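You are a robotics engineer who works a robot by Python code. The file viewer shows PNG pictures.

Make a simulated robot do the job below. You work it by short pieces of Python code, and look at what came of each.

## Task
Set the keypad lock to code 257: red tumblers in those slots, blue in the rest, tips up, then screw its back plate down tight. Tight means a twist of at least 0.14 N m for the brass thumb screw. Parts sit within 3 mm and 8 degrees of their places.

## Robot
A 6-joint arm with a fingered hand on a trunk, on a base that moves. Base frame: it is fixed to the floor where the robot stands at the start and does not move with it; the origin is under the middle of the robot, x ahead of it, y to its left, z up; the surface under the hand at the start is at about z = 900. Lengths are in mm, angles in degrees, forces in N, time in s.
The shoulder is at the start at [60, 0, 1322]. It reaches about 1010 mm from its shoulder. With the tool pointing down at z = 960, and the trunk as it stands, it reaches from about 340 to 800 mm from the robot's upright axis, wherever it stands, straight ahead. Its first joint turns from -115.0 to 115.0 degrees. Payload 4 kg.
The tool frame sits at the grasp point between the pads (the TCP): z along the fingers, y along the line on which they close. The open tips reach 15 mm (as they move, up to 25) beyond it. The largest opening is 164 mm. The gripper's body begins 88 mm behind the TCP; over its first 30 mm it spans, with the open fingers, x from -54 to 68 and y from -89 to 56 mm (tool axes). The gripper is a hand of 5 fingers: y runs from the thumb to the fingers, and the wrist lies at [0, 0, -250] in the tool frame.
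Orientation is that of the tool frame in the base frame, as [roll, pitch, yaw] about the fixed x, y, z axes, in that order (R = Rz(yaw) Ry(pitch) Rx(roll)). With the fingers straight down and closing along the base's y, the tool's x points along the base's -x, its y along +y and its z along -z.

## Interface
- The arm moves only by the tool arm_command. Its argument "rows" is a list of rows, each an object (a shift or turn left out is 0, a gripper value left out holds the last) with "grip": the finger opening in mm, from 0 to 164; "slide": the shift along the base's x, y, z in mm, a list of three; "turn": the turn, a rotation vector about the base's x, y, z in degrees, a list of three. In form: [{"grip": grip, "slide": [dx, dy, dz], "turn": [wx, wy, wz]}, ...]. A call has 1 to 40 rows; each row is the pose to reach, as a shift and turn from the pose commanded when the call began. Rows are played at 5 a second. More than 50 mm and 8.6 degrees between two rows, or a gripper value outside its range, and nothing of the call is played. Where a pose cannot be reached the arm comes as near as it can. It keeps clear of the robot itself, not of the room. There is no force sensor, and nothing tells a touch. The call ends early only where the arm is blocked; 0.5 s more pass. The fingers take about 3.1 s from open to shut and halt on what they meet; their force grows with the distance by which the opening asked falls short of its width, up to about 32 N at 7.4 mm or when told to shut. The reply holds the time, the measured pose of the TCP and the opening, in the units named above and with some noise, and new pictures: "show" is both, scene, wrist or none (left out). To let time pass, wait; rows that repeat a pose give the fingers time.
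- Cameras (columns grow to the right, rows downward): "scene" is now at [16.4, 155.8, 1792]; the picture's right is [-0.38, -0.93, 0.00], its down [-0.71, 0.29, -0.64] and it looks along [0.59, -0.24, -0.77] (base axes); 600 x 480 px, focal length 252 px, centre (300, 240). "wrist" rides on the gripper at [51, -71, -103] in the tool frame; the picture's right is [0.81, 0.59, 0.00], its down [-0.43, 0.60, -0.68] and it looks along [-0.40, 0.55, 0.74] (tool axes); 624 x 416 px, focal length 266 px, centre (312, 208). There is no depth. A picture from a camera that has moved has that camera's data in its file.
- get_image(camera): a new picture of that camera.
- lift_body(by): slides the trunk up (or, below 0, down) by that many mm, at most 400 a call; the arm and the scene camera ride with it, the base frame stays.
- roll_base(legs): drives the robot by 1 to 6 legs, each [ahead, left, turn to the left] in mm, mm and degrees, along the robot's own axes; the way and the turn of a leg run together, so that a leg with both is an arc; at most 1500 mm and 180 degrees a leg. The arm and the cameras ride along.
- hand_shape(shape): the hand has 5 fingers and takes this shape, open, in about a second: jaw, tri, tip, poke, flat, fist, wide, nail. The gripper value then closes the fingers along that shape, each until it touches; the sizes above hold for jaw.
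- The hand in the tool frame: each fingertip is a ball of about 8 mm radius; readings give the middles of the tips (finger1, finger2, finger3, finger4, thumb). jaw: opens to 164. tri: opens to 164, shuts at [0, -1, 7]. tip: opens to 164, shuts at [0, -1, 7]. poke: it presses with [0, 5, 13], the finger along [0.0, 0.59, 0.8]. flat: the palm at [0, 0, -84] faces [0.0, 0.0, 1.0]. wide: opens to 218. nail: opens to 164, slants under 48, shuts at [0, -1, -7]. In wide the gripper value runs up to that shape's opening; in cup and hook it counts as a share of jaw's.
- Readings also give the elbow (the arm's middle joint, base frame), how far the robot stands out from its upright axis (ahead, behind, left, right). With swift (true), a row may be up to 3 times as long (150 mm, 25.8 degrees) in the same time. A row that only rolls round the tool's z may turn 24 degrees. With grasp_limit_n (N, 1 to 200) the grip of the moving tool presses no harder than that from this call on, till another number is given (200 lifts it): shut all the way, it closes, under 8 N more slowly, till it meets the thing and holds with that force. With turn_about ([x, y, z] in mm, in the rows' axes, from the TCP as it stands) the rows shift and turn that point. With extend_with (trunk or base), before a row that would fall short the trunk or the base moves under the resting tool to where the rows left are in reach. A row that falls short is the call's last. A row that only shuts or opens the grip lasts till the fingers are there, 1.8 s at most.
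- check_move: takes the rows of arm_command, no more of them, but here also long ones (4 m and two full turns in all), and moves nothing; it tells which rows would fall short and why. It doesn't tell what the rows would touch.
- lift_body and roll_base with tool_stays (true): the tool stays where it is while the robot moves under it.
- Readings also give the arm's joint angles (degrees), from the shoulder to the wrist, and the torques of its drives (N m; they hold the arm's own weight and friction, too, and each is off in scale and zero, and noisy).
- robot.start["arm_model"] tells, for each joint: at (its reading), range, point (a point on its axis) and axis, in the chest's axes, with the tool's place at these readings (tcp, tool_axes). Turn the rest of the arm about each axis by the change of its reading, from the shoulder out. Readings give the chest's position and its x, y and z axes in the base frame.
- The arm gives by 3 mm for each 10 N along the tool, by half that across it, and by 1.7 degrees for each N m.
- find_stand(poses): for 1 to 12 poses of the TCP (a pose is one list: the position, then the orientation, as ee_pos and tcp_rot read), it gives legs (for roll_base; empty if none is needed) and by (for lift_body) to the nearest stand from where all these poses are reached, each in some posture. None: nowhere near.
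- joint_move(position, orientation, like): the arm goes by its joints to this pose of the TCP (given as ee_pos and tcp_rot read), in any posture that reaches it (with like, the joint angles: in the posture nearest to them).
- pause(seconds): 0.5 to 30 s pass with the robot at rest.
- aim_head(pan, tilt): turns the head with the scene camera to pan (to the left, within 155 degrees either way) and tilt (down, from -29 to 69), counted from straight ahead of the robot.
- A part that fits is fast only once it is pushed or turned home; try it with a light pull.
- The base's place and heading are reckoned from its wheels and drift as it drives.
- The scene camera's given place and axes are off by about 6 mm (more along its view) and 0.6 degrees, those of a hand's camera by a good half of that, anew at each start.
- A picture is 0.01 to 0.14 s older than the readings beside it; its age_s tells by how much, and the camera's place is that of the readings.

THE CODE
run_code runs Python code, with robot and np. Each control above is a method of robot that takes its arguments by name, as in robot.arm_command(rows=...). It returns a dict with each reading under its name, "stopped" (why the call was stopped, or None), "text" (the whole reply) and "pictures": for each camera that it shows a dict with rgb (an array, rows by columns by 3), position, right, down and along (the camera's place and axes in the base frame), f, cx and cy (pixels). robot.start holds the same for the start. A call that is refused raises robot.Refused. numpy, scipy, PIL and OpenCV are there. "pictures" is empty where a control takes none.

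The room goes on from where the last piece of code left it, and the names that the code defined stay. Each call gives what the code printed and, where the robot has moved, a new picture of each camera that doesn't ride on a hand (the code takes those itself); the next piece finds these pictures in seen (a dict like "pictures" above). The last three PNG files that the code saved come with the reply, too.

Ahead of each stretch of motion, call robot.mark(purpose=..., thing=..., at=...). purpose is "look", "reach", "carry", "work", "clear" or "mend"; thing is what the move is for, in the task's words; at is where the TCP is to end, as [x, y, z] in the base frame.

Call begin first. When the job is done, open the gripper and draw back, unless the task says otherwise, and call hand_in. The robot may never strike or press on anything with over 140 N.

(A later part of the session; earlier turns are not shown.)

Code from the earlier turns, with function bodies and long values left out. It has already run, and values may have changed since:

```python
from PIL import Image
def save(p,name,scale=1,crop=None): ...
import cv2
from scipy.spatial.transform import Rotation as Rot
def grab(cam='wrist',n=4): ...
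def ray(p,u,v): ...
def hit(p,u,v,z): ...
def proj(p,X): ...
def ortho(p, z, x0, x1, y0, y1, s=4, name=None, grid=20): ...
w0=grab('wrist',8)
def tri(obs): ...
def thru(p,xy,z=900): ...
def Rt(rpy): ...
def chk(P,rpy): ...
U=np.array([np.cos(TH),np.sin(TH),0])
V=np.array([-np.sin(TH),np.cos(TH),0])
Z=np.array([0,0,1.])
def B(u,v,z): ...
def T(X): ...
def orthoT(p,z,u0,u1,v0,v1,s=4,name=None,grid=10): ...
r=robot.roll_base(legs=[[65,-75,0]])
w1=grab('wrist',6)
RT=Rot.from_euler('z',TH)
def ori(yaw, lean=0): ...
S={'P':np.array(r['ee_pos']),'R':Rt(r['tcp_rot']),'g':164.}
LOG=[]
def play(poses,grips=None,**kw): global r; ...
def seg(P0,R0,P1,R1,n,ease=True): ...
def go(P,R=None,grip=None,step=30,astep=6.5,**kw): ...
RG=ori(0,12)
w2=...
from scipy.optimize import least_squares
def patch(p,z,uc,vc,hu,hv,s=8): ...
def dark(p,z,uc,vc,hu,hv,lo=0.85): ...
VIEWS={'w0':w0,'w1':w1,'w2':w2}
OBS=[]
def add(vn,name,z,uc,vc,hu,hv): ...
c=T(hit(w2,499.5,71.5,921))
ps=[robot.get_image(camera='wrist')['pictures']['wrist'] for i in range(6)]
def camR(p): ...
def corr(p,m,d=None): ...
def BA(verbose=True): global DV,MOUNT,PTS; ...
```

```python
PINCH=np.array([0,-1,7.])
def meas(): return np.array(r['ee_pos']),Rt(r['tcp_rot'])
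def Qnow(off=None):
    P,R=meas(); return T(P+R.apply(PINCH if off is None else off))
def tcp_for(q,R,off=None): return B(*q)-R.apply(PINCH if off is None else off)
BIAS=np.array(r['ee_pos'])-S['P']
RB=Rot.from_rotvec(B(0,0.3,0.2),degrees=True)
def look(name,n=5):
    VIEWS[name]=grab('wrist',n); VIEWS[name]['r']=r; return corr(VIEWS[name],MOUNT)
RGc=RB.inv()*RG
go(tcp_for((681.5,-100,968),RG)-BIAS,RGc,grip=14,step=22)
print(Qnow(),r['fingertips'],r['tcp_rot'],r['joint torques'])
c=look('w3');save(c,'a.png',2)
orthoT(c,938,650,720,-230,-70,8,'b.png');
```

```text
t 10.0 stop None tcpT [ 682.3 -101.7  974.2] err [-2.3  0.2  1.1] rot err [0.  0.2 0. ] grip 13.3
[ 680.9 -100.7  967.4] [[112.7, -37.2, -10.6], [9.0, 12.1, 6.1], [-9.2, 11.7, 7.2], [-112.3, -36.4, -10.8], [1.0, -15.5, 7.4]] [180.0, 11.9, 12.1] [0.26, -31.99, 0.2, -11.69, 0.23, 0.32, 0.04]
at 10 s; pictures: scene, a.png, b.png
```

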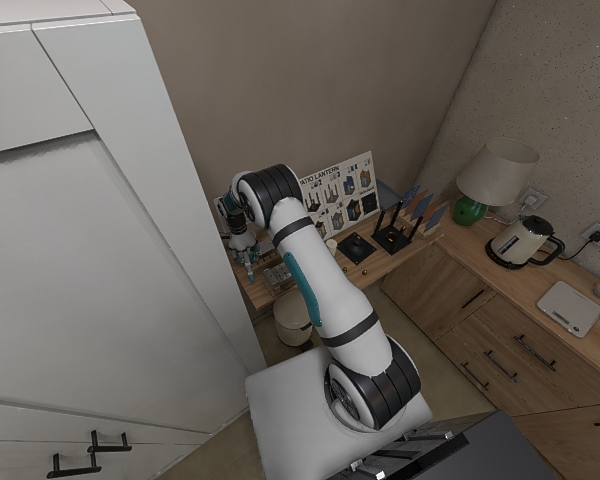

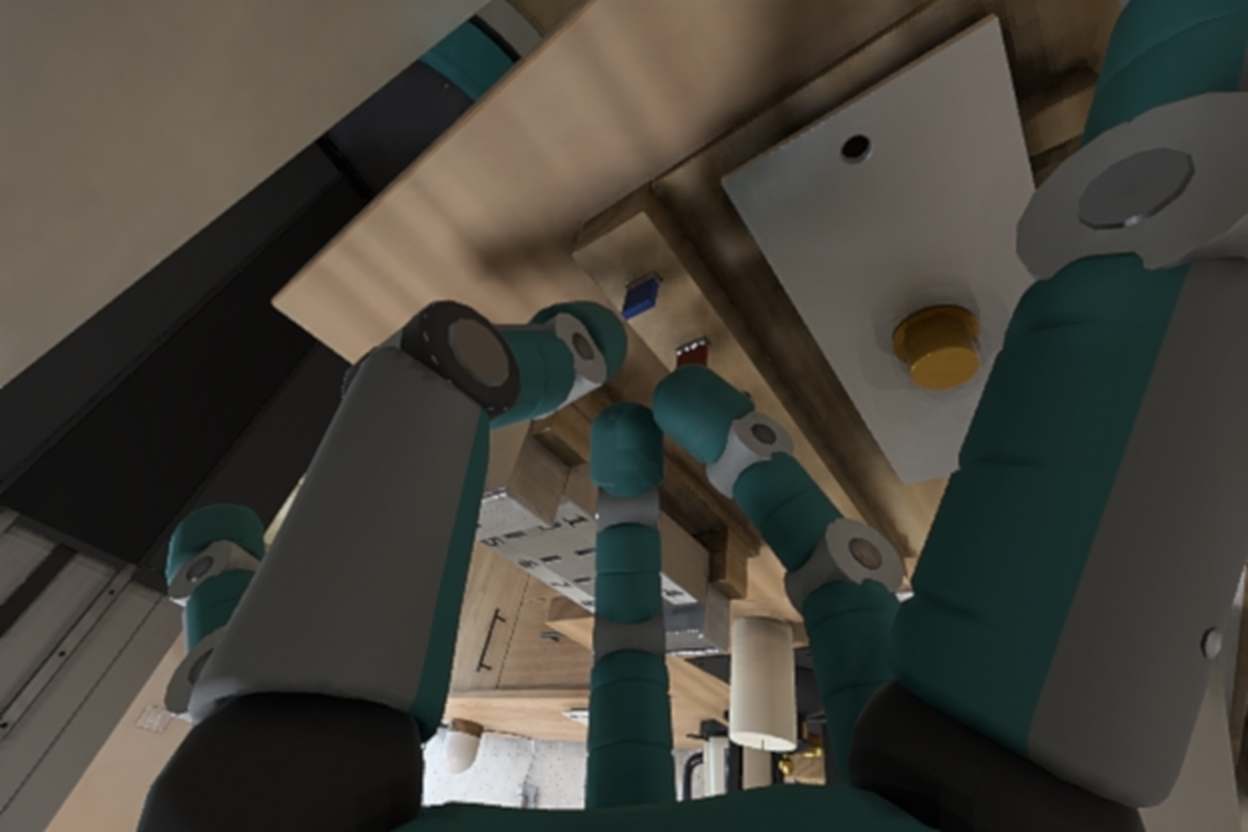

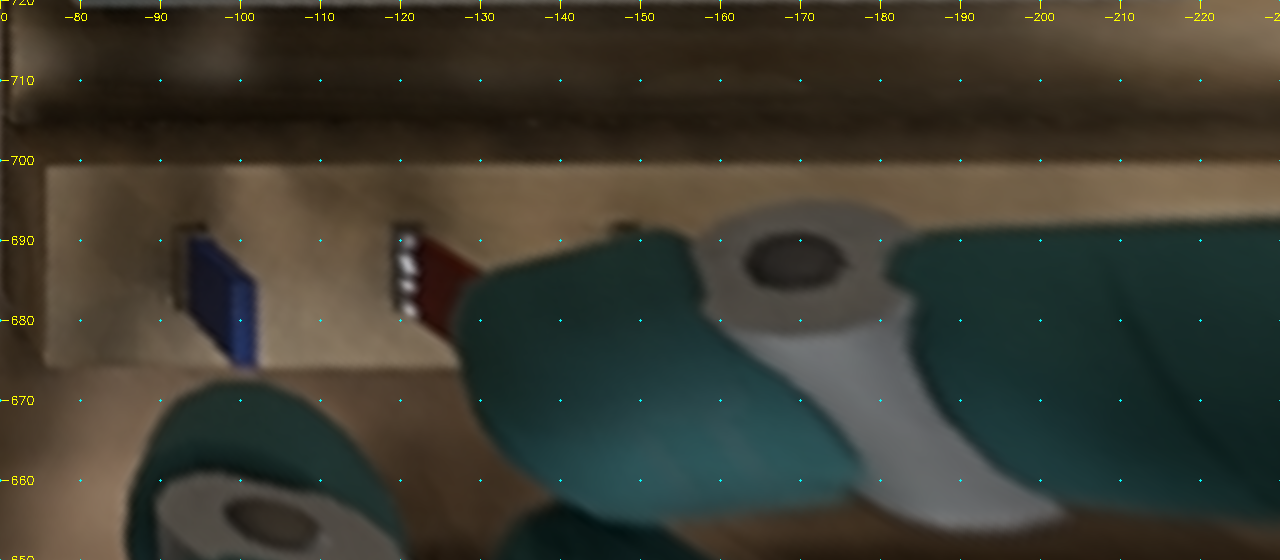

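```python
def zoom(p,box,s,name,pts=(),circ=(),lines=(),gain=1.0):
    im=Image.fromarray(np.clip(np.asarray(p['rgb'])*gain,0,255).astype(np.uint8)).crop(box)
    im=np.array(im.resize((im.width*s,im.height*s),Image.BICUBIC))
    f=lambda X:(proj(p,X)-np.array(box[:2]))*s
    for X in pts: cv2.circle(im,tuple(np.round(f(X)).astype(int)),2,(255,255,0),-1)
    for X,rad in circ:
        cv2.circle(im,tuple(np.round(f(X)).astype(int)),int(s*rad*p['f']/((X-p['position'])@p['along'])),(255,0,255),1)
    for L in lines: cv2.polylines(im,[np.round(f(np.array(L))).astype(np.int32)],True,(0,255,0),1)
    if name: Image.fromarray(im).save(name)
    return im
def tips(rr=None):
    rr=rr or r; return np.array(rr['ee_pos'])+Rt(rr['tcp_rot']).apply(np.array(rr['fingertips']))
zoom(c,(255,125,385,255),10,'a.png',circ=[(X,8) for X in tips()[[1,2,4]]],gain=1.5)
orthoT(c,922,700,800,-240,-70,8,'b.png')
orthoT(corr(w2,MOUNT),937,665,700,-325,-120,7,'c.png');
```

```text
at 10 s; pictures: a.png, b.png, c.png
```

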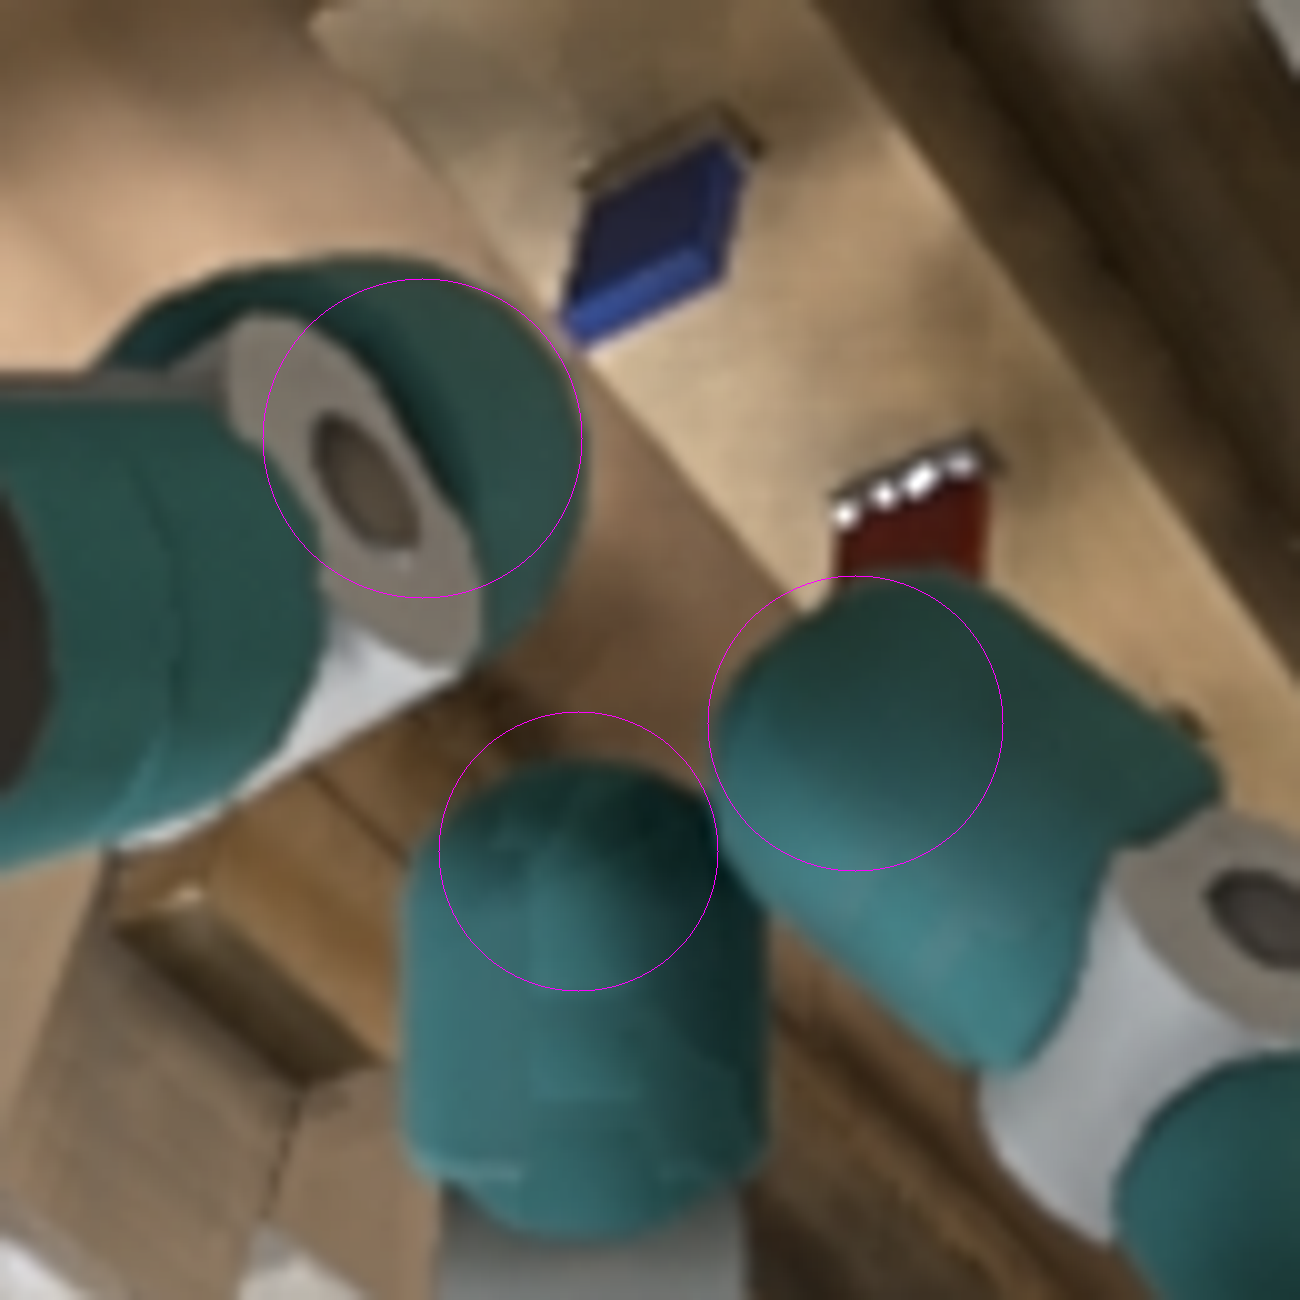

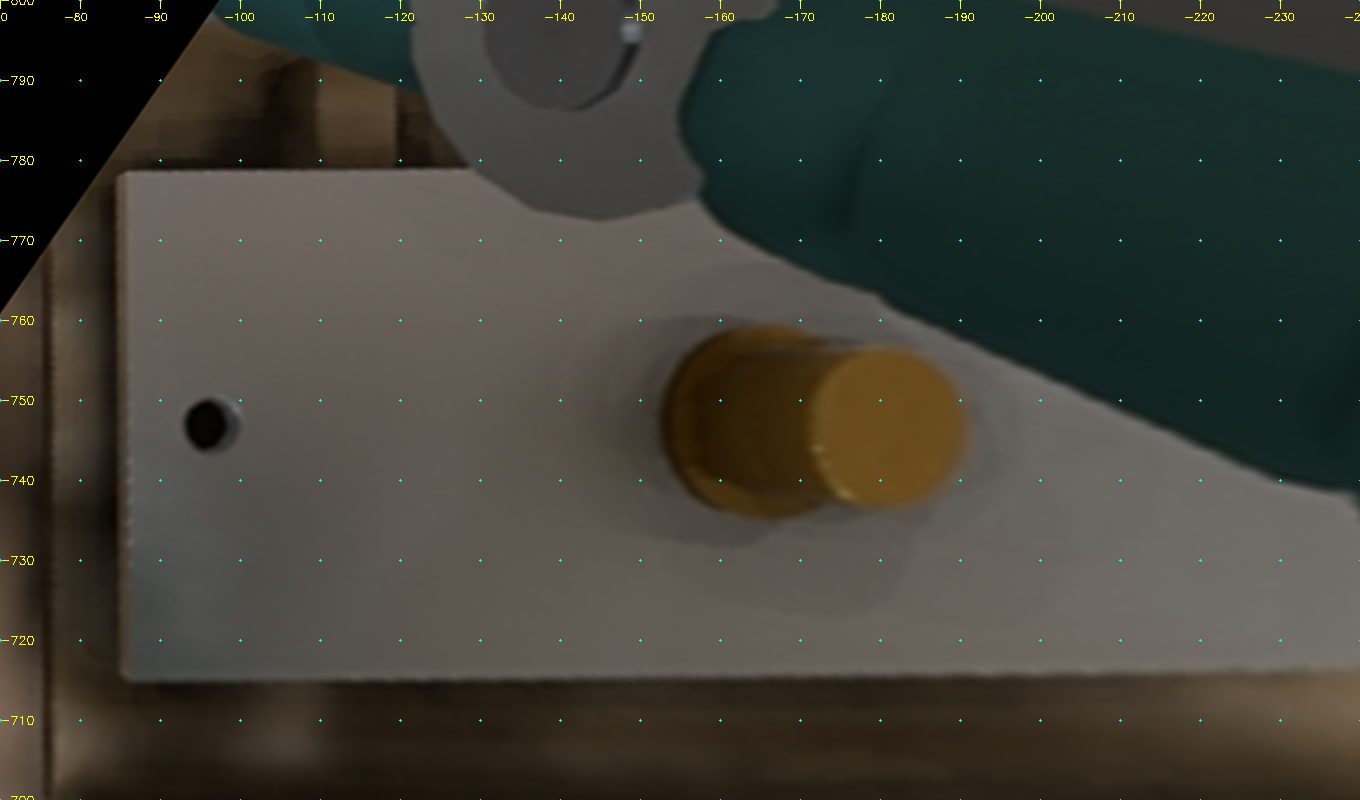

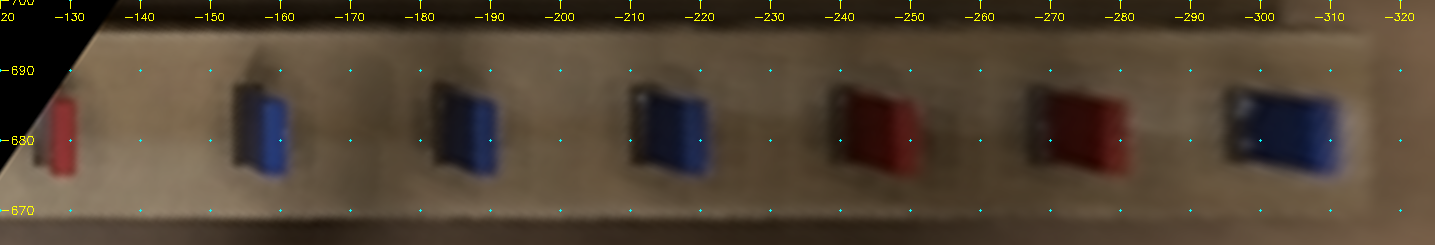

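```python
def addc(vn,name,z,uc,vc,hu,hv,lo=0.85):
    p=corr(VIEWS[vn],MOUNT); px,c=dark(p,z,uc,vc,hu,hv,lo); OBS.append((vn,name,px)); print(vn,name,np.round(c,1),end=' | ')
def addp(vn,name,u,v,z):
    OBS.append((vn,name,proj(corr(VIEWS[vn],MOUNT),B(u,v,z))))
a=orthoT(c,955,530,620,-260,-140,7)
b=orthoT(corr(w1,MOUNT,DV['w1']),937,660,705,-325,-75,5)
b2=orthoT(corr(w0,MOUNT,DV['w0']),937,660,705,-325,-75,5)
Image.fromarray(a).save('a.png');Image.fromarray(np.vstack([b,b2])).save('b.png')
b=orthoT(corr(w1,MOUNT,DV['w1']),922,705,800,-335,-75,5)
b2=orthoT(corr(w0,MOUNT,DV['w0']),922,705,800,-335,-75,5)
Image.fromarray(np.vstack([b,b2])).save('c.png')
```

```text
at 10 s; pictures: a.png, b.png, c.png
```

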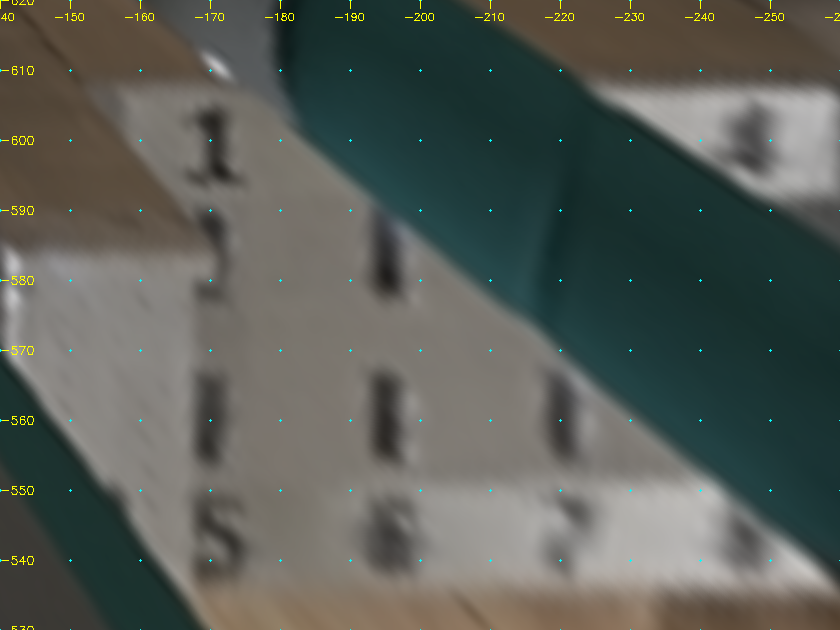

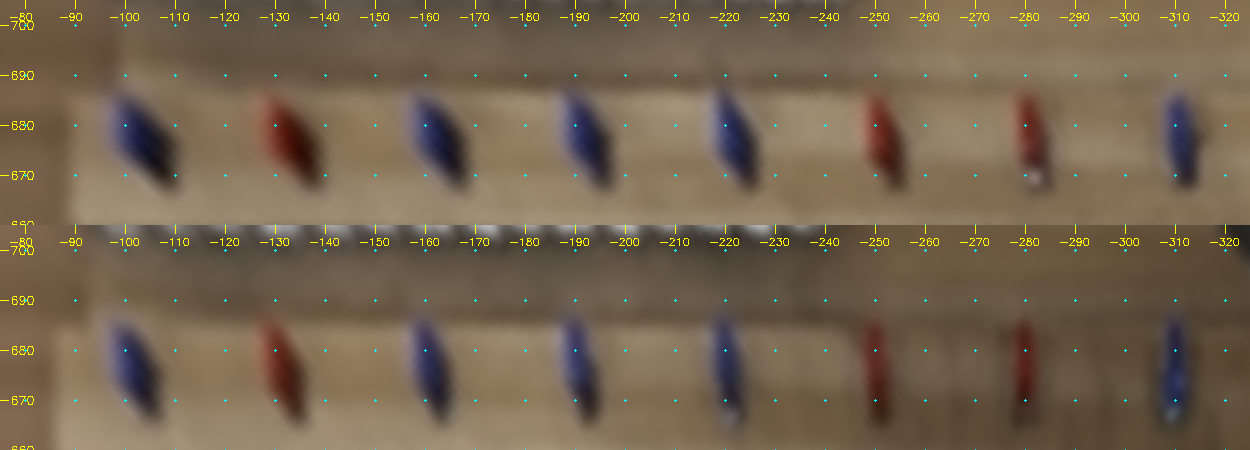

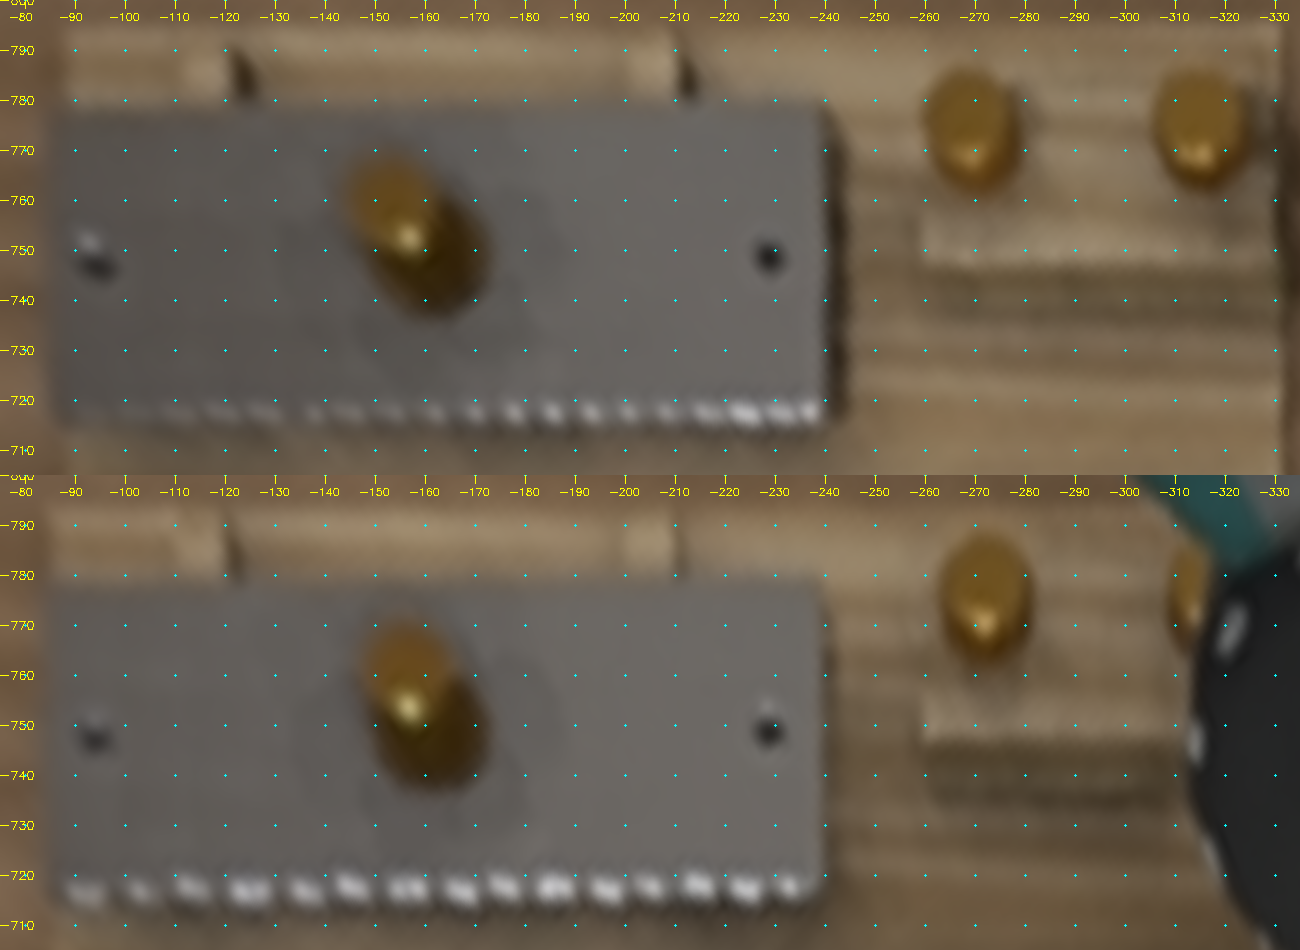

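```python
addp('w3','s5',560.1,-170,955);addp('w3','s6',560.3,-195.1,955);addp('w3','s7',560.4,-220.3,955)
addp('w3','d4',599.8,-247.3,955);addp('w3','d6',543,-195.5,955)
addp('w3','pL',746.9,-96.5,922)
OBS.append(('w1','pL',proj(corr(w1,MOUNT,DV['w1']),B(747.3,-94.3,922))));OBS.append(('w0','pL',proj(corr(w0,MOUNT,DV['w0']),B(747.3,-94.2,922))))
OBS.append(('w3','t1',np.array([255+64.5,125+29.6])))
for i in range(8):
    OBS.append(('w0','t%d'%(i+1),proj(corr(w0,MOUNT,DV['w0']),B(680.8,-99-30.1*i,937))))
    OBS.append(('w1','t%d'%(i+1),proj(corr(w1,MOUNT,DV['w1']),B(680.8,-99-30.1*i,937))))
for i,(uu,vv) in enumerate([(680.5,-129),(680.5,-159.2),(680.6,-189.3),(680.7,-219.5),(680.7,-249.6),(680.7,-279.7),(680.9,-309.8)]):
    addp('w2','t%d'%(i+2),uu,vv,937)
for vn,px in [('w0',(371,151)),('w1',(419.5,161)),('w2',(152,14.5)),('w3',(136,151))]: OBS.append((vn,'corner',np.array(px,float)))
BA()
```

```text
mount [-1.18  0.23  0.47 -0.04 -0.08  0.27] sd [1.1  2.28 2.18 0.12 0.19 0.18] rms 0.37431220457732267
w0 [-0.01  0.71 -0.01 -0.01 -0.   -0.08]
w1 [-0.01 -0.01 -0.09 -0.01  0.01  0.01]
w2 [-0.03 -0.14  0.15 -0.06  0.   -0.01]
w3 [ 0.04  0.14 -0.04  0.01 -0.    0.  ]
corner [520.78 -36.16 904.54]
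d1 [ 602.48 -166.68  957.77]
d2 [ 602.43 -192.42  957.85]
d3 [ 602.41 -217.88  957.84]
d4 [ 602.14 -242.78  957.8 ]
d5 [ 547.85 -167.11  957.83]
d6 [ 547.49 -191.81  957.82]
d7 [ 549.23 -217.14  957.82]
d8 [ 547.85 -242.08  957.82]
hL [ 574.95 -138.04  969.91]
hR [ 574.9  -271.5   969.91]
pL [746.41 -96.16 924.83]
pR [ 747.24 -229.3   924.8 ]
s1 [ 586.29 -167.3   957.22]
s2 [ 586.15 -192.15  957.22]
s3 [ 586.01 -217.16  957.23]
s4 [ 586.11 -242.19  957.21]
s5 [ 563.37 -167.29  957.24]
s6 [ 563.03 -192.23  957.22]
s7 [ 563.13 -217.02  957.23]
s8 [ 563.09 -242.03  957.23]
t1 [ 680.35 -100.4   939.68]
t2 [ 680.26 -130.16  939.67]
t3 [ 680.15 -160.06  939.67]
t4 [ 680.13 -189.91  939.67]
t5 [ 680.09 -219.84  939.66]
t6 [ 679.98 -249.73  939.66]
t7 [ 679.86 -279.63  939.66]
t8 [ 679.88 -309.54  939.66]
at 10 s; pictures: none, as the robot has not moved
```

```python
def goQ(q,R=None,off=None,**kw):
    # move so that the measured pinch point gets to q, using the last tracking error
    Pm,Rm=meas(); Rc=S['R'] if R is None else R
    eR=Rm*S['R'].inv()
    Pt=B(*q)-(eR*Rc).apply(PINCH if off is None else off)
    return go(Pt-(Pm-S['P']),Rc,**kw)
def st():
    with np.printoptions(precision=2): print('Q',Qnow(),'tips',np.array(r['fingertips'])[[1,2,4]].tolist(),'spread',[T(X).round(1).tolist() for X in tips()[[0,3]]],'tq',r['joint torques'])
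goQ((680.3,-100.4,936),step=9);st()
c=look('w4')
def box(c0,hu=5.5,hv=1.6,h=12.3):
    u,v,z=c0; cs=[(u-hu,v-hv),(u+hu,v-hv),(u+hu,v+hv),(u-hu,v+hv)]
    return [[B(a,b,z) for a,b in cs],[B(a,b,z-h) for a,b in cs]]
zoom(c,(255,125,385,255),9,'a.png',circ=[(X,8) for X in tips()[[1,2,4]]],lines=box(T(PTS['t1']))+box(T(PTS['t2'])),gain=1.6)
save(c,'b.png',2)
```

```text
t 11.2 stop None tcpT [ 682.3 -100.8  942.3] err [-1.7  0.8  0.5] rot err [ 0.1  0.2 -0. ] grip 13.6
Q [680.86 -99.75 935.45] tips [[9.0, 12.1, 6.1], [-9.2, 11.7, 7.2], [1.0, -15.5, 7.4]] spread [[794.9, -64.0, 929.5], [574.8, -64.0, 976.1]] tq [0.57, -31.96, -0.08, -11.34, 0.06, 0.33, 0.04]
at 11 s; pictures: scene, a.png, b.png
```

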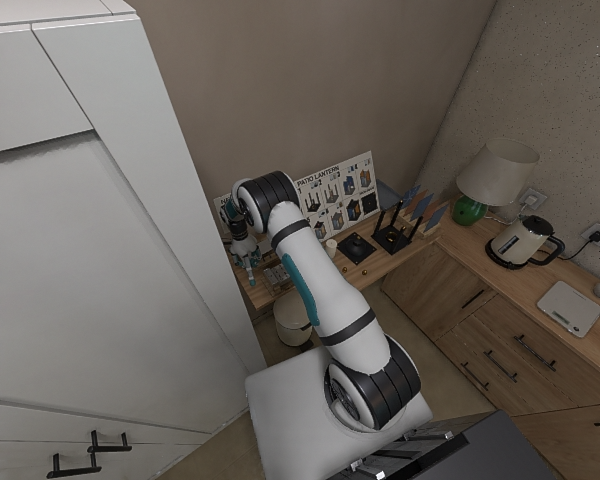

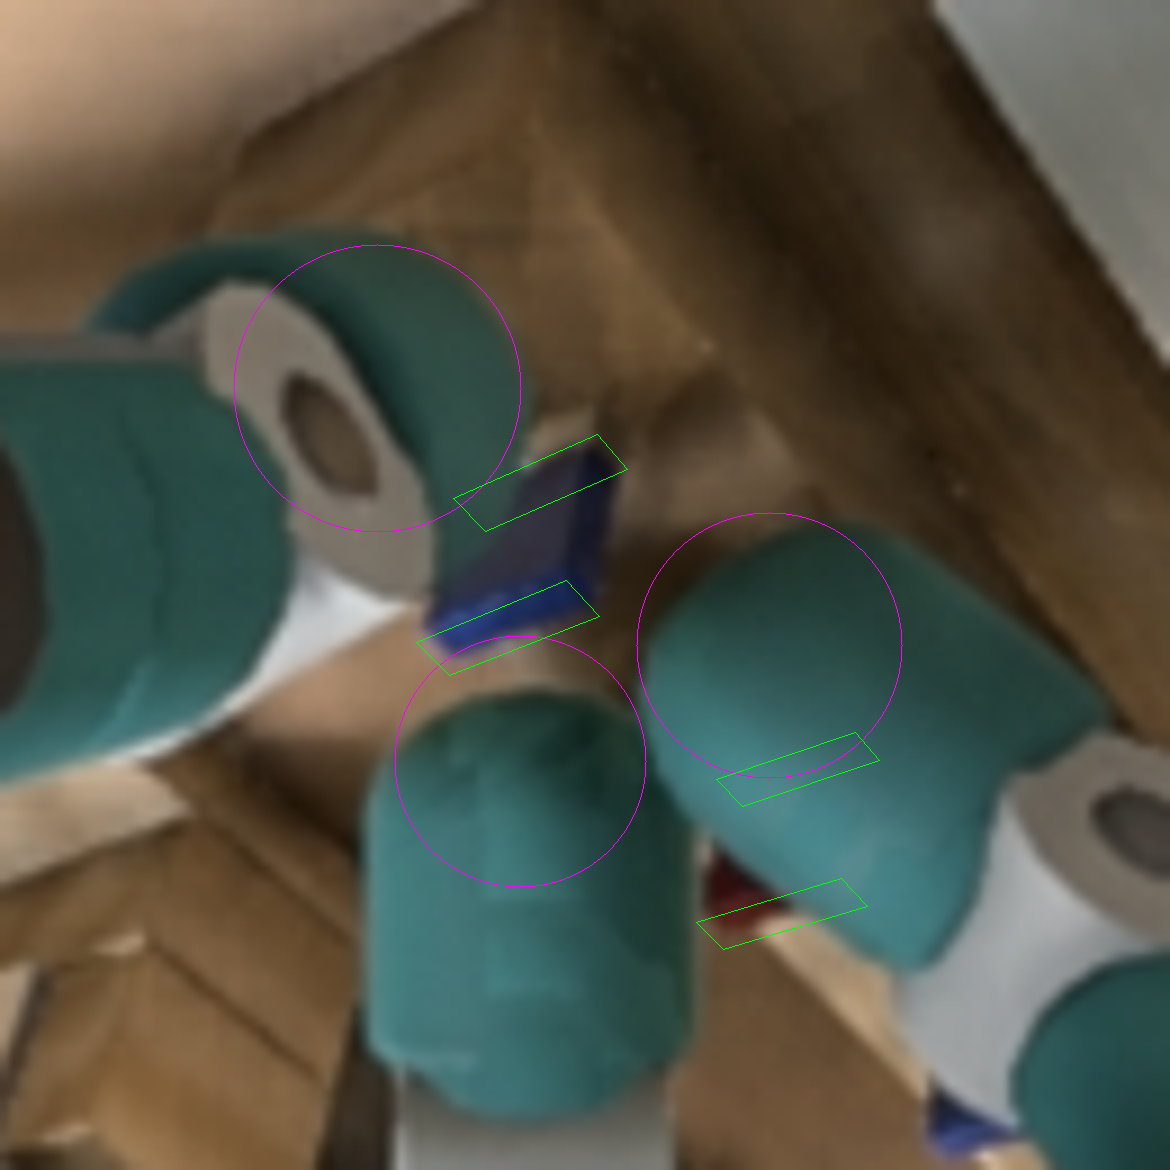

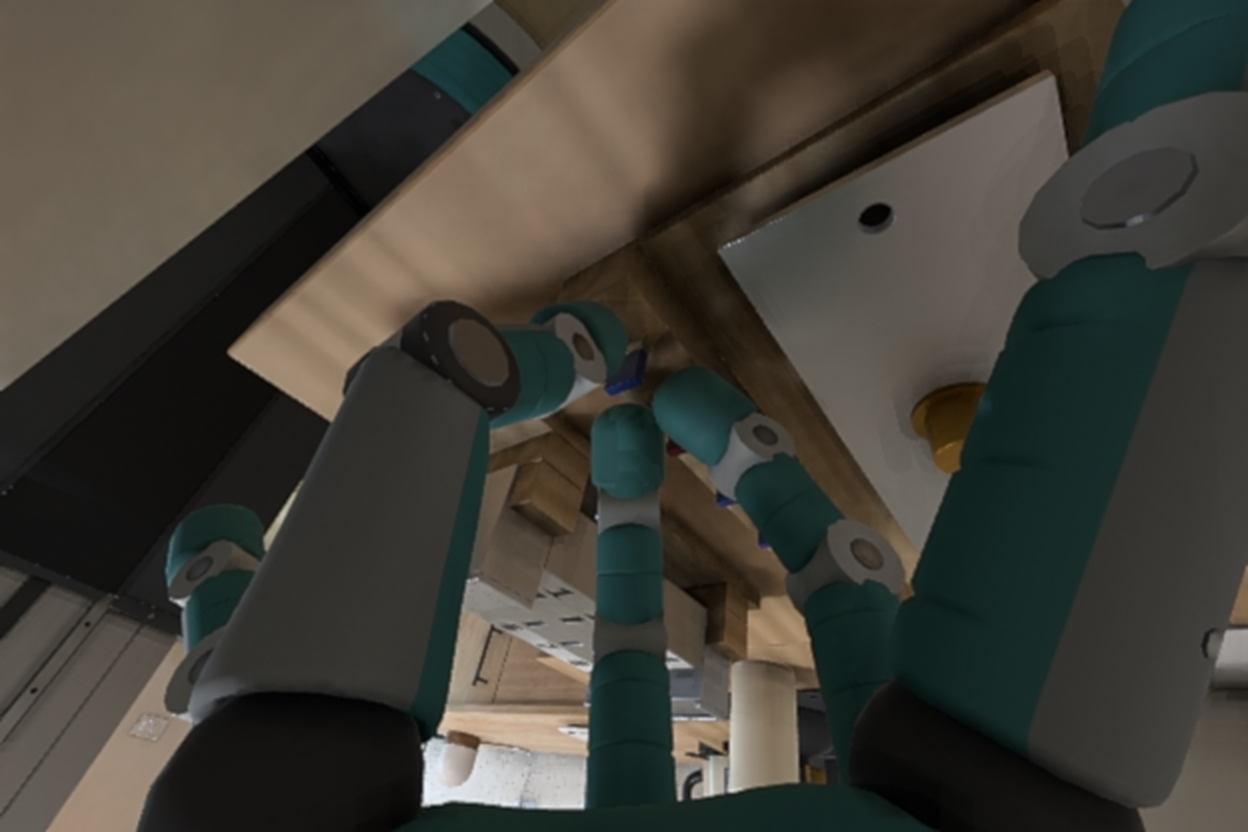

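```python
play([(S['P']+B(-0.3,-0.3,-1.6),S['R'])]);st()
c=look('w5')
zoom(c,(255,125,385,255),9,'a.png',circ=[(X,8) for X in tips()[[1,2,4]]],lines=box(T(PTS['t1']))+box(T(PTS['t2'])),gain=1.6);
```

```text
t 11.9 stop None tcpT [ 683.2 -100.   940.9] err [-0.5  1.9  0.7] rot err [ 0.1  0.2 -0. ] grip 13.6
Q [681.73 -99.02 934.05] tips [[9.0, 12.1, 6.1], [-9.2, 11.7, 7.2], [1.0, -15.5, 7.4]] spread [[795.8, -63.2, 928.1], [575.7, -63.3, 974.7]] tq [0.42, -32.8, 0.11, -10.66, 0.07, 0.35, 0.09]
at 12 s; pictures: scene, a.png
```

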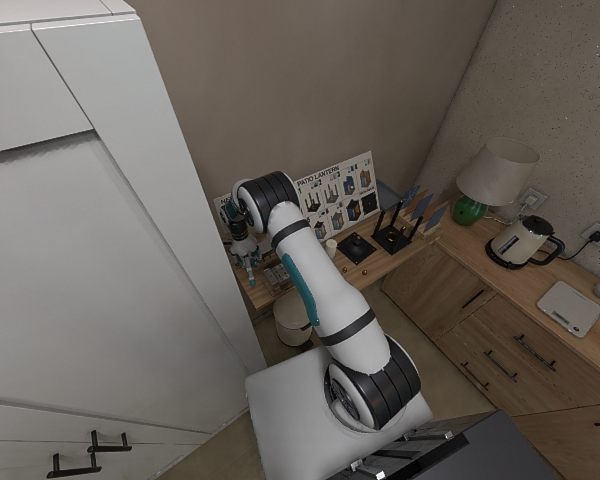

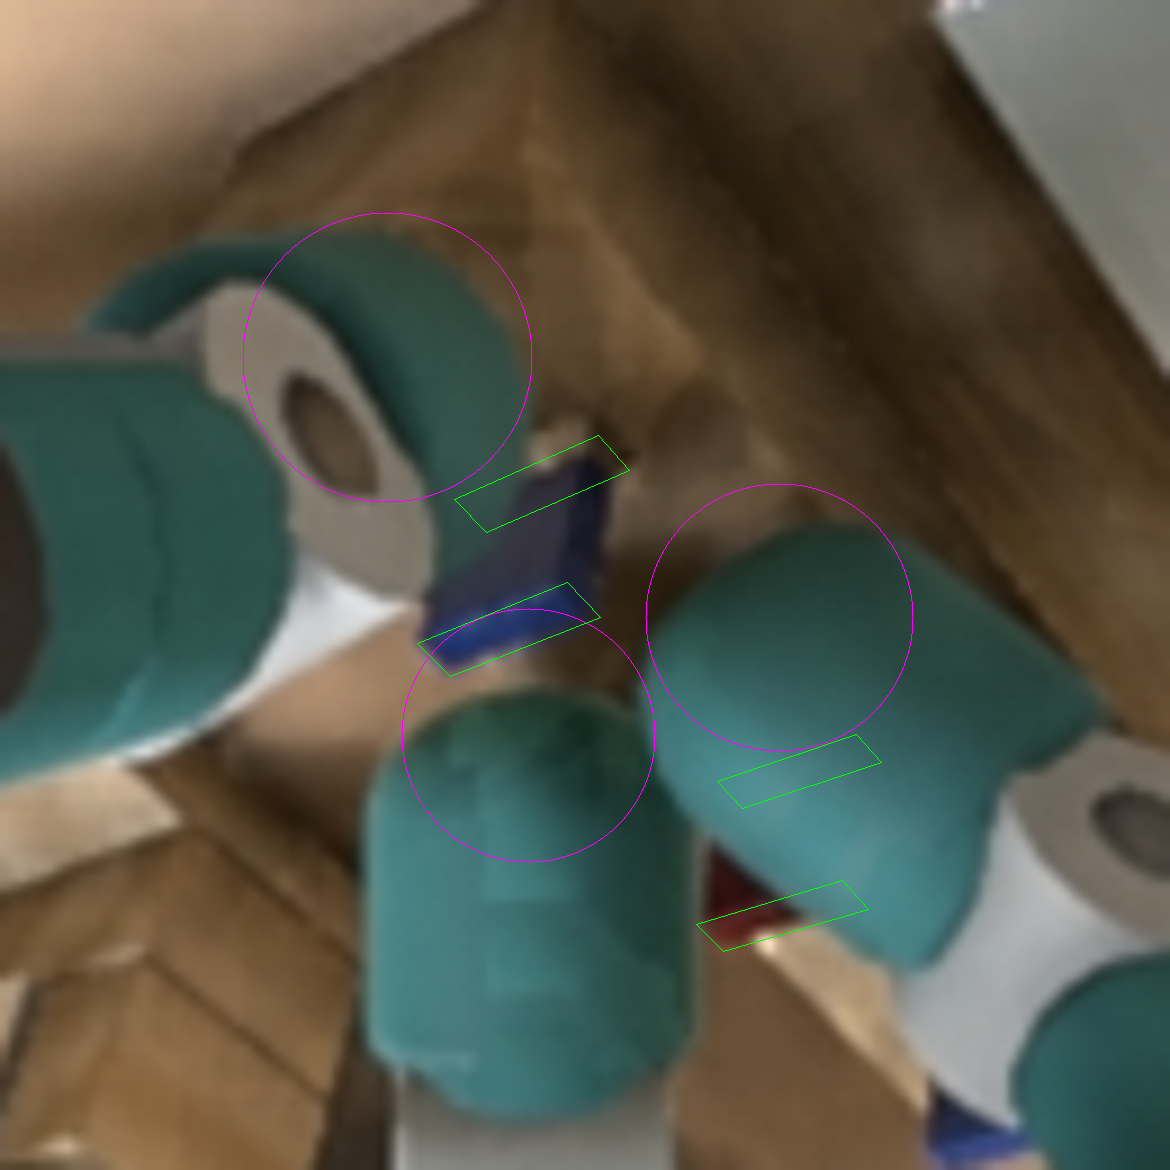

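```python
with np.printoptions(precision=3):
  for vn,rr in [('w0',robot.start),('w2',LOG[0]),('w3',LOG[1]),('w4',LOG[2]),('w5',LOG[3])]:
    p=VIEWS[vn];R=Rt(rr['tcp_rot']);P=np.array(rr['ee_pos'])
    print(vn,p['position'],R.inv().apply(p['position']-P),R.inv().apply(p['along']),R.inv().apply(p['right']),rr['joint angles'],rr['chest position'])
q=robot.get_image(camera='wrist');print(q.keys(),q['text'],{k:v for k,v in q['pictures']['wrist'].items() if k!='rgb'})
```

```text
w0 [ 453.5 -196.5 1338.4] [  50.48   -70.479 -102.689] [-0.398  0.55   0.734] [ 0.81   0.587 -0.001] [16.0, 9.3, 0.0, 112.3, 0.0, 58.4, -106.0] [1.4, 1.1, 1321.1]
w2 [ 718.8   62.  1161.2] [  51.627  -71.331 -102.859] [-0.396  0.547  0.737] [ 0.809  0.587 -0.001] [-5.8, 42.0, 0.0, 90.0, -1.5, 60.1, 84.1] [67.0, -73.5, 1321.8]
w3 [ 743.8  130.3 1064.7] [  51.73   -70.793 -103.389] [-0.398  0.547  0.737] [ 0.809  0.589 -0.001] [-11.9, 56.7, 0.0, 79.1, 0.1, 55.9, 89.8] [67.4, -73.0, 1321.8]
w4 [ 743.9  131.7 1032.7] [  52.141  -71.4   -103.249] [-0.397  0.549  0.736] [ 0.808  0.589 -0.003] [-12.0, 60.3, 0.0, 77.6, 0.1, 53.7, 89.9] [67.5, -73.0, 1321.8]
w5 [ 743.8  131.6 1032.4] [  50.943  -70.591 -104.122] [-0.397  0.549  0.736] [ 0.809  0.588 -0.001] [-11.9, 60.5, 0.0, 77.6, 0.1, 53.6, 89.8] [67.3, -73.0, 1321.8]
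dict_keys(['stopped', 'text', 'taken', 'pictures']) taken {'position': array([ 743.8,  131.6, 1032.4]), 'right': array([ 0.9, -0.4, -0.2]), 'down': array([-0.2, -0.6,  0.8]), 'along': array([-0.4, -0.6, -0.6]), 'f': 265.6, 'cx': 312.0, 'cy': 208.0, 'age_s': 0.046}
at 12 s; pictures: none, as the robot has not moved
```

```python
play([(S['P'],S['R'])],[0],grasp_limit_n=12);st()
c=look('w6')
zoom(c,(255,125,385,255),9,'a.png',circ=[(X,8) for X in tips()[[1,2,4]]],lines=box(T(PTS['t1'])),gain=1.6);
```

```text
t 13.2 stop None tcpT [ 683.1 -100.1  940.5] err [-0.6  1.8  0.3] rot err [ 0.1  0.2 -0. ] grip 0.1
Q [681.61 -99.09 933.65] tips [[7.0, 5.7, 7.8], [-5.1, 6.6, 10.1], [0.6, -7.8, 8.0]] spread [[789.3, -64.7, 924.7], [578.4, -65.4, 971.4]] tq [0.28, -33.0, 0.08, -11.16, 0.16, 0.36, 0.06]
at 13 s; pictures: scene, a.png
```

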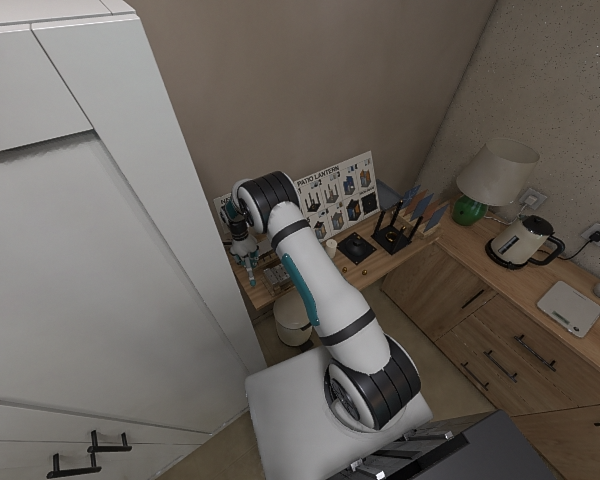

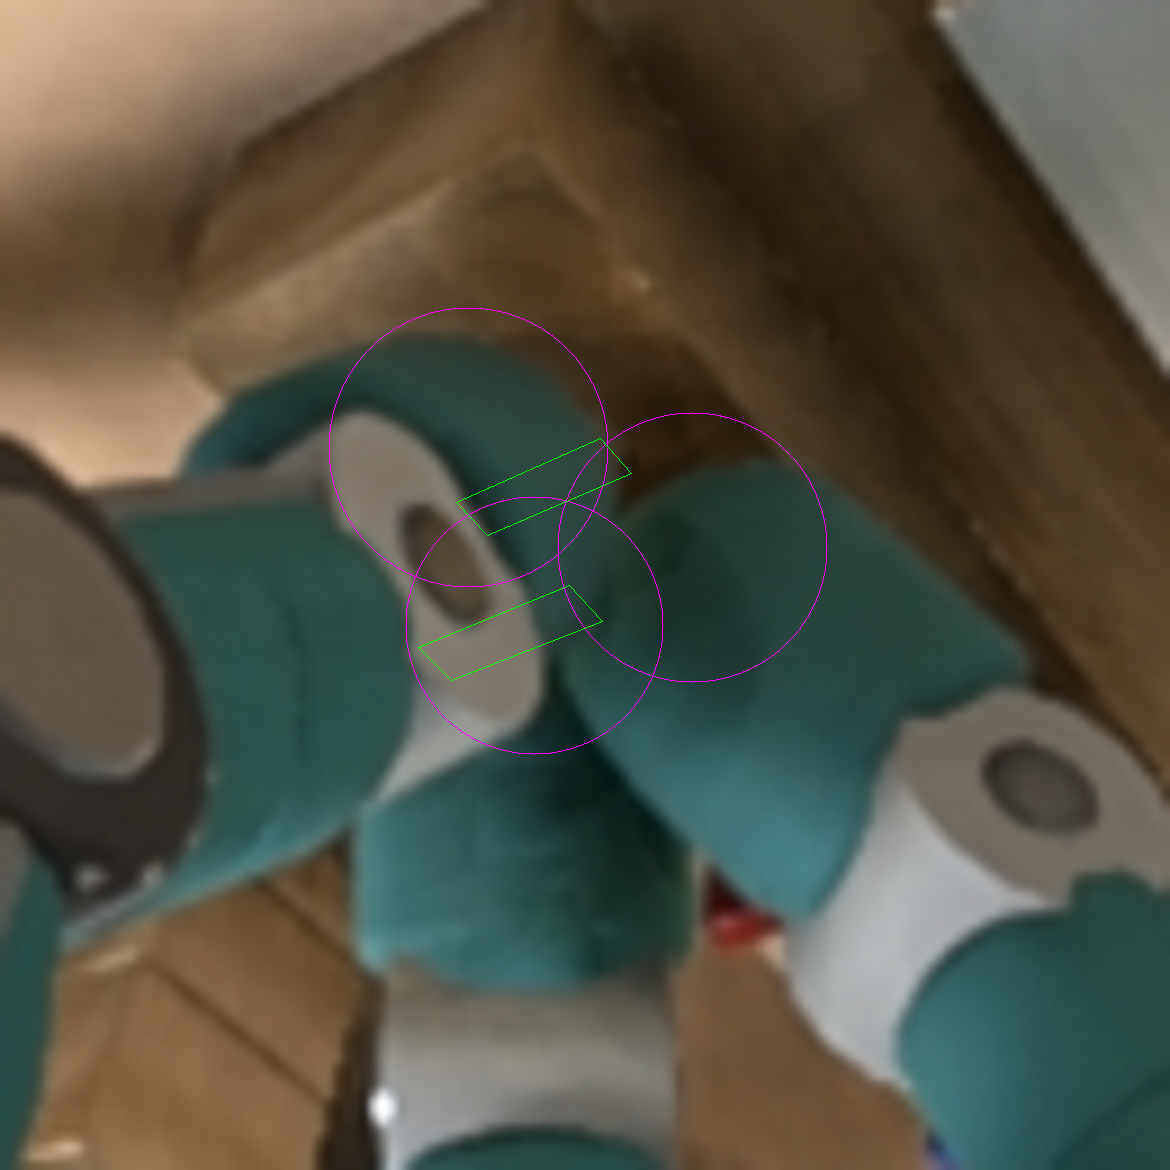

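```python
G1=dict(P=S['P'].copy(),R=S['R'])
robot.mark(purpose='carry',thing='blue tumbler',at=list(B(588,-168,972)))
play([(S['P']+Z*h,S['R']) for h in (3,9,17,28,42,56)]);st()
c=look('w7')
zoom(c,(255,115,385,245),9,'a.png',gain=1.6);save(c,'b.png',2)
```

```text
t 14.9 stop None tcpT [ 682.2 -101.1  996.5] err [-1.5  0.8  0.3] rot err [ 0.1  0.2 -0. ] grip 0.1
Q [ 680.79 -100.04  989.65] tips [[7.1, 7.7, 6.4], [-6.2, 7.1, 9.9], [0.1, -5.4, 6.2]] spread [[768.6, -72.1, 973.9], [593.7, -71.7, 1010.1]] tq [0.82, -30.79, 0.34, -11.62, 0.02, 0.49, 0.0]
at 15 s; pictures: scene, a.png, b.png
```

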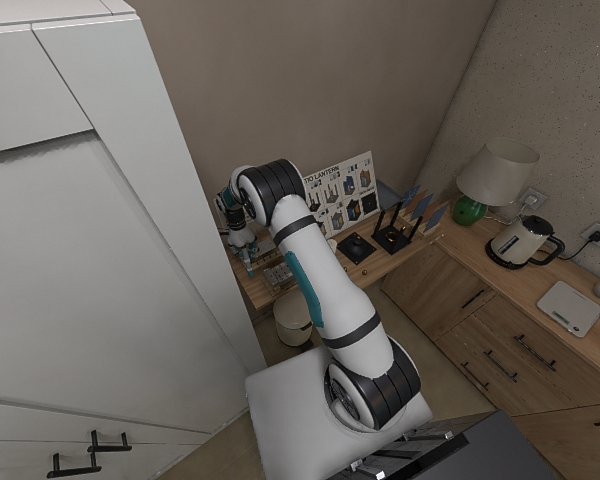

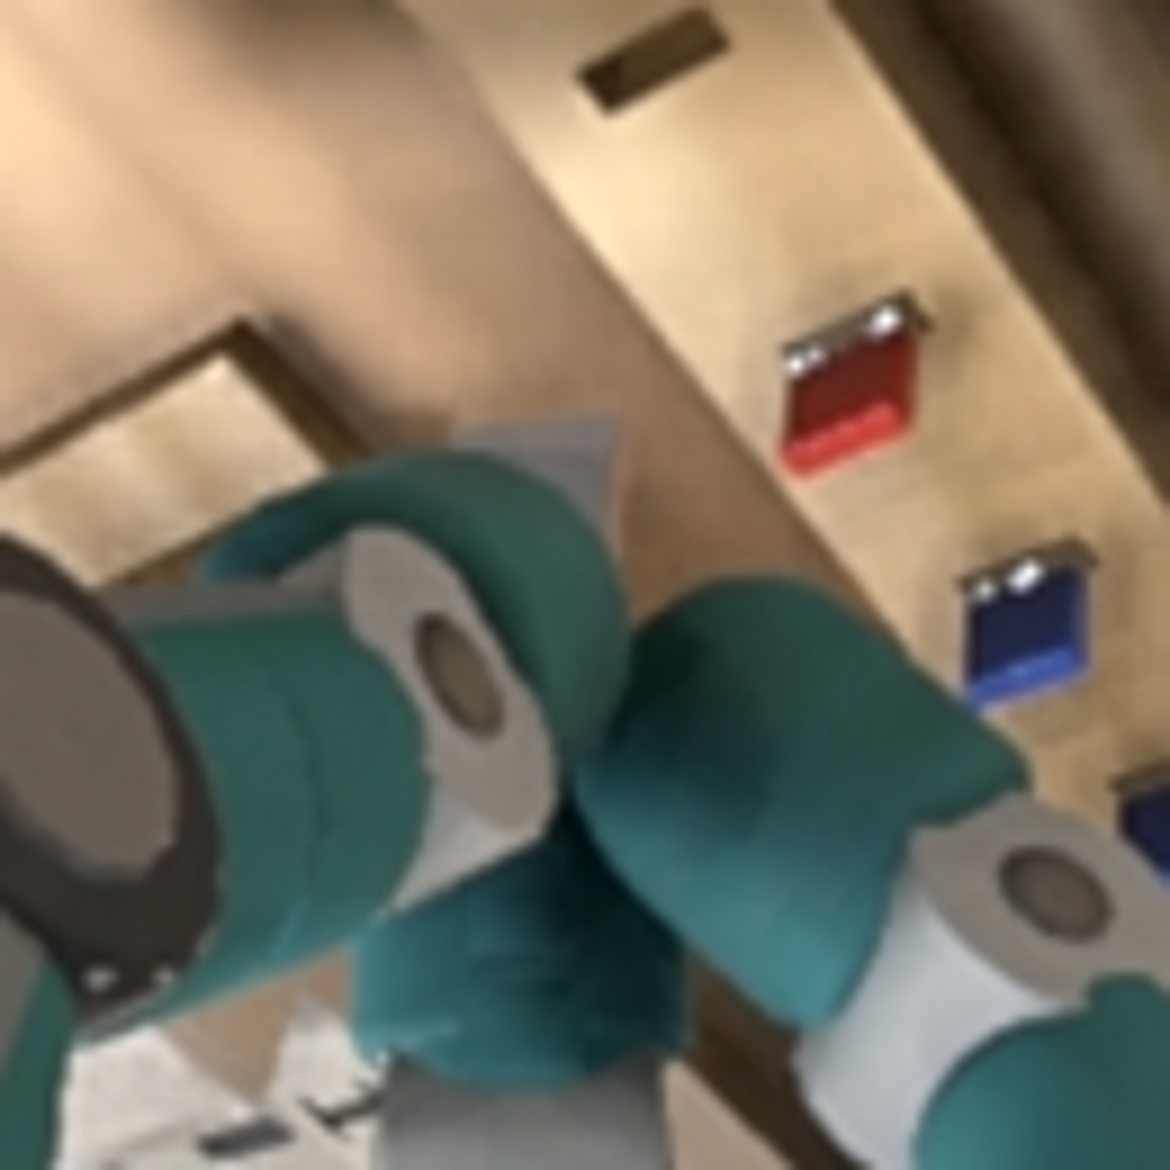

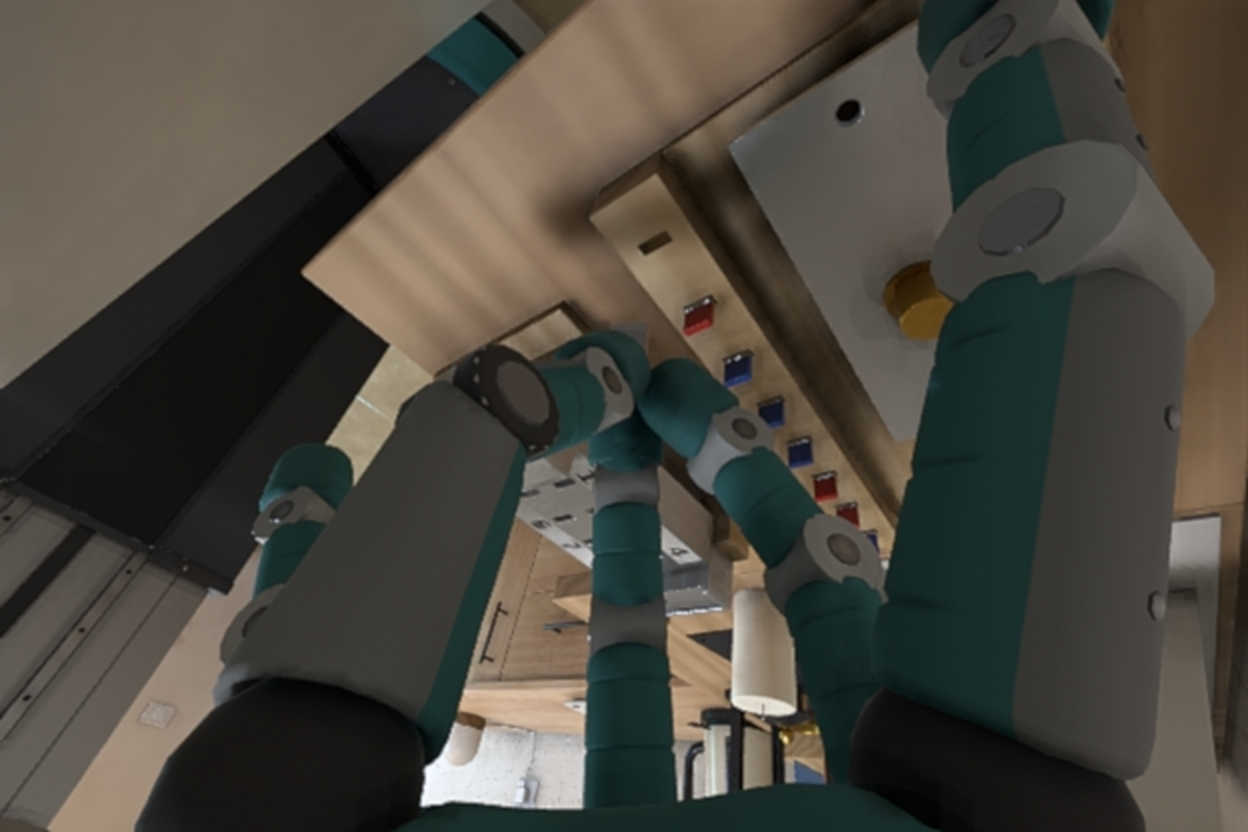

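```python
print(r['text'])
w7=grab('wrist',12);c=corr(w7,MOUNT)
Pm,Rm=meas();Qb=Pm+Rm.apply(PINCH)
def tumb(q,yaw=0,sw=0,roll=0,top=4,L=24,hu=5.5,hv=1.6):
    Rr=RT*Rot.from_euler('ZYX',[yaw,sw,roll],degrees=True)
    f=lambda a,b,z: q+Rr.apply([a,b,z])
    return [[f(-hu,hv,top),f(hu,hv,top),f(hu,hv,top-L),f(-hu,hv,top-L)],[f(hu,hv,top),f(hu,-hv,top),f(hu,-hv,top-L),f(hu,hv,top-L)]]
a=zoom(c,(290,145,350,195),20,'a.png',gain=1.8)
zoom(c,(290,145,350,195),20,'b.png',gain=1.8,lines=tumb(Qb-V*1.0));
save(grab('scene',8),'c.png',12,(215,215,295,295))
```

```text
t: 14.9
ee_pos: [688.1, 46.6, 996.5]
tcp_rot: [-179.9, 11.9, 12.1]
grip_width: 0.1
shape: tip
fingertips: [[89.1, -29.2, 4.4], [7.1, 7.7, 6.4], [-6.2, 7.1, 9.9], [-89.5, -29.0, 5.0], [0.1, -5.4, 6.2]]
joint angles: [-11.9, 54.1, 0.0, 80.2, 0.1, 57.4, 89.8]
joint torques: [0.82, -30.79, 0.34, -11.62, 0.02, 0.49, 0.0]
elbow: [427.2, -12.5, 1495.5]
joints allow a turn about the tool's z of: [80.0, -260.0]
trunk travel left (down, up): [-850.0, 140.0]
robot x, y, heading: [64.9, -74.7, 0.2]
stands out: [729.0, 351.0, 318.0, 318.0]
chest position: [67.2, -73.1, 1321.7]
chest axes: [[1.0, 0.001, -0.002], [-0.001, 1.0, -0.0013], [0.002, 0.0014, 1.0]]
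head pan, tilt: [-22.2, 50.3]
at 15 s; pictures: a.png, b.png, c.png
```

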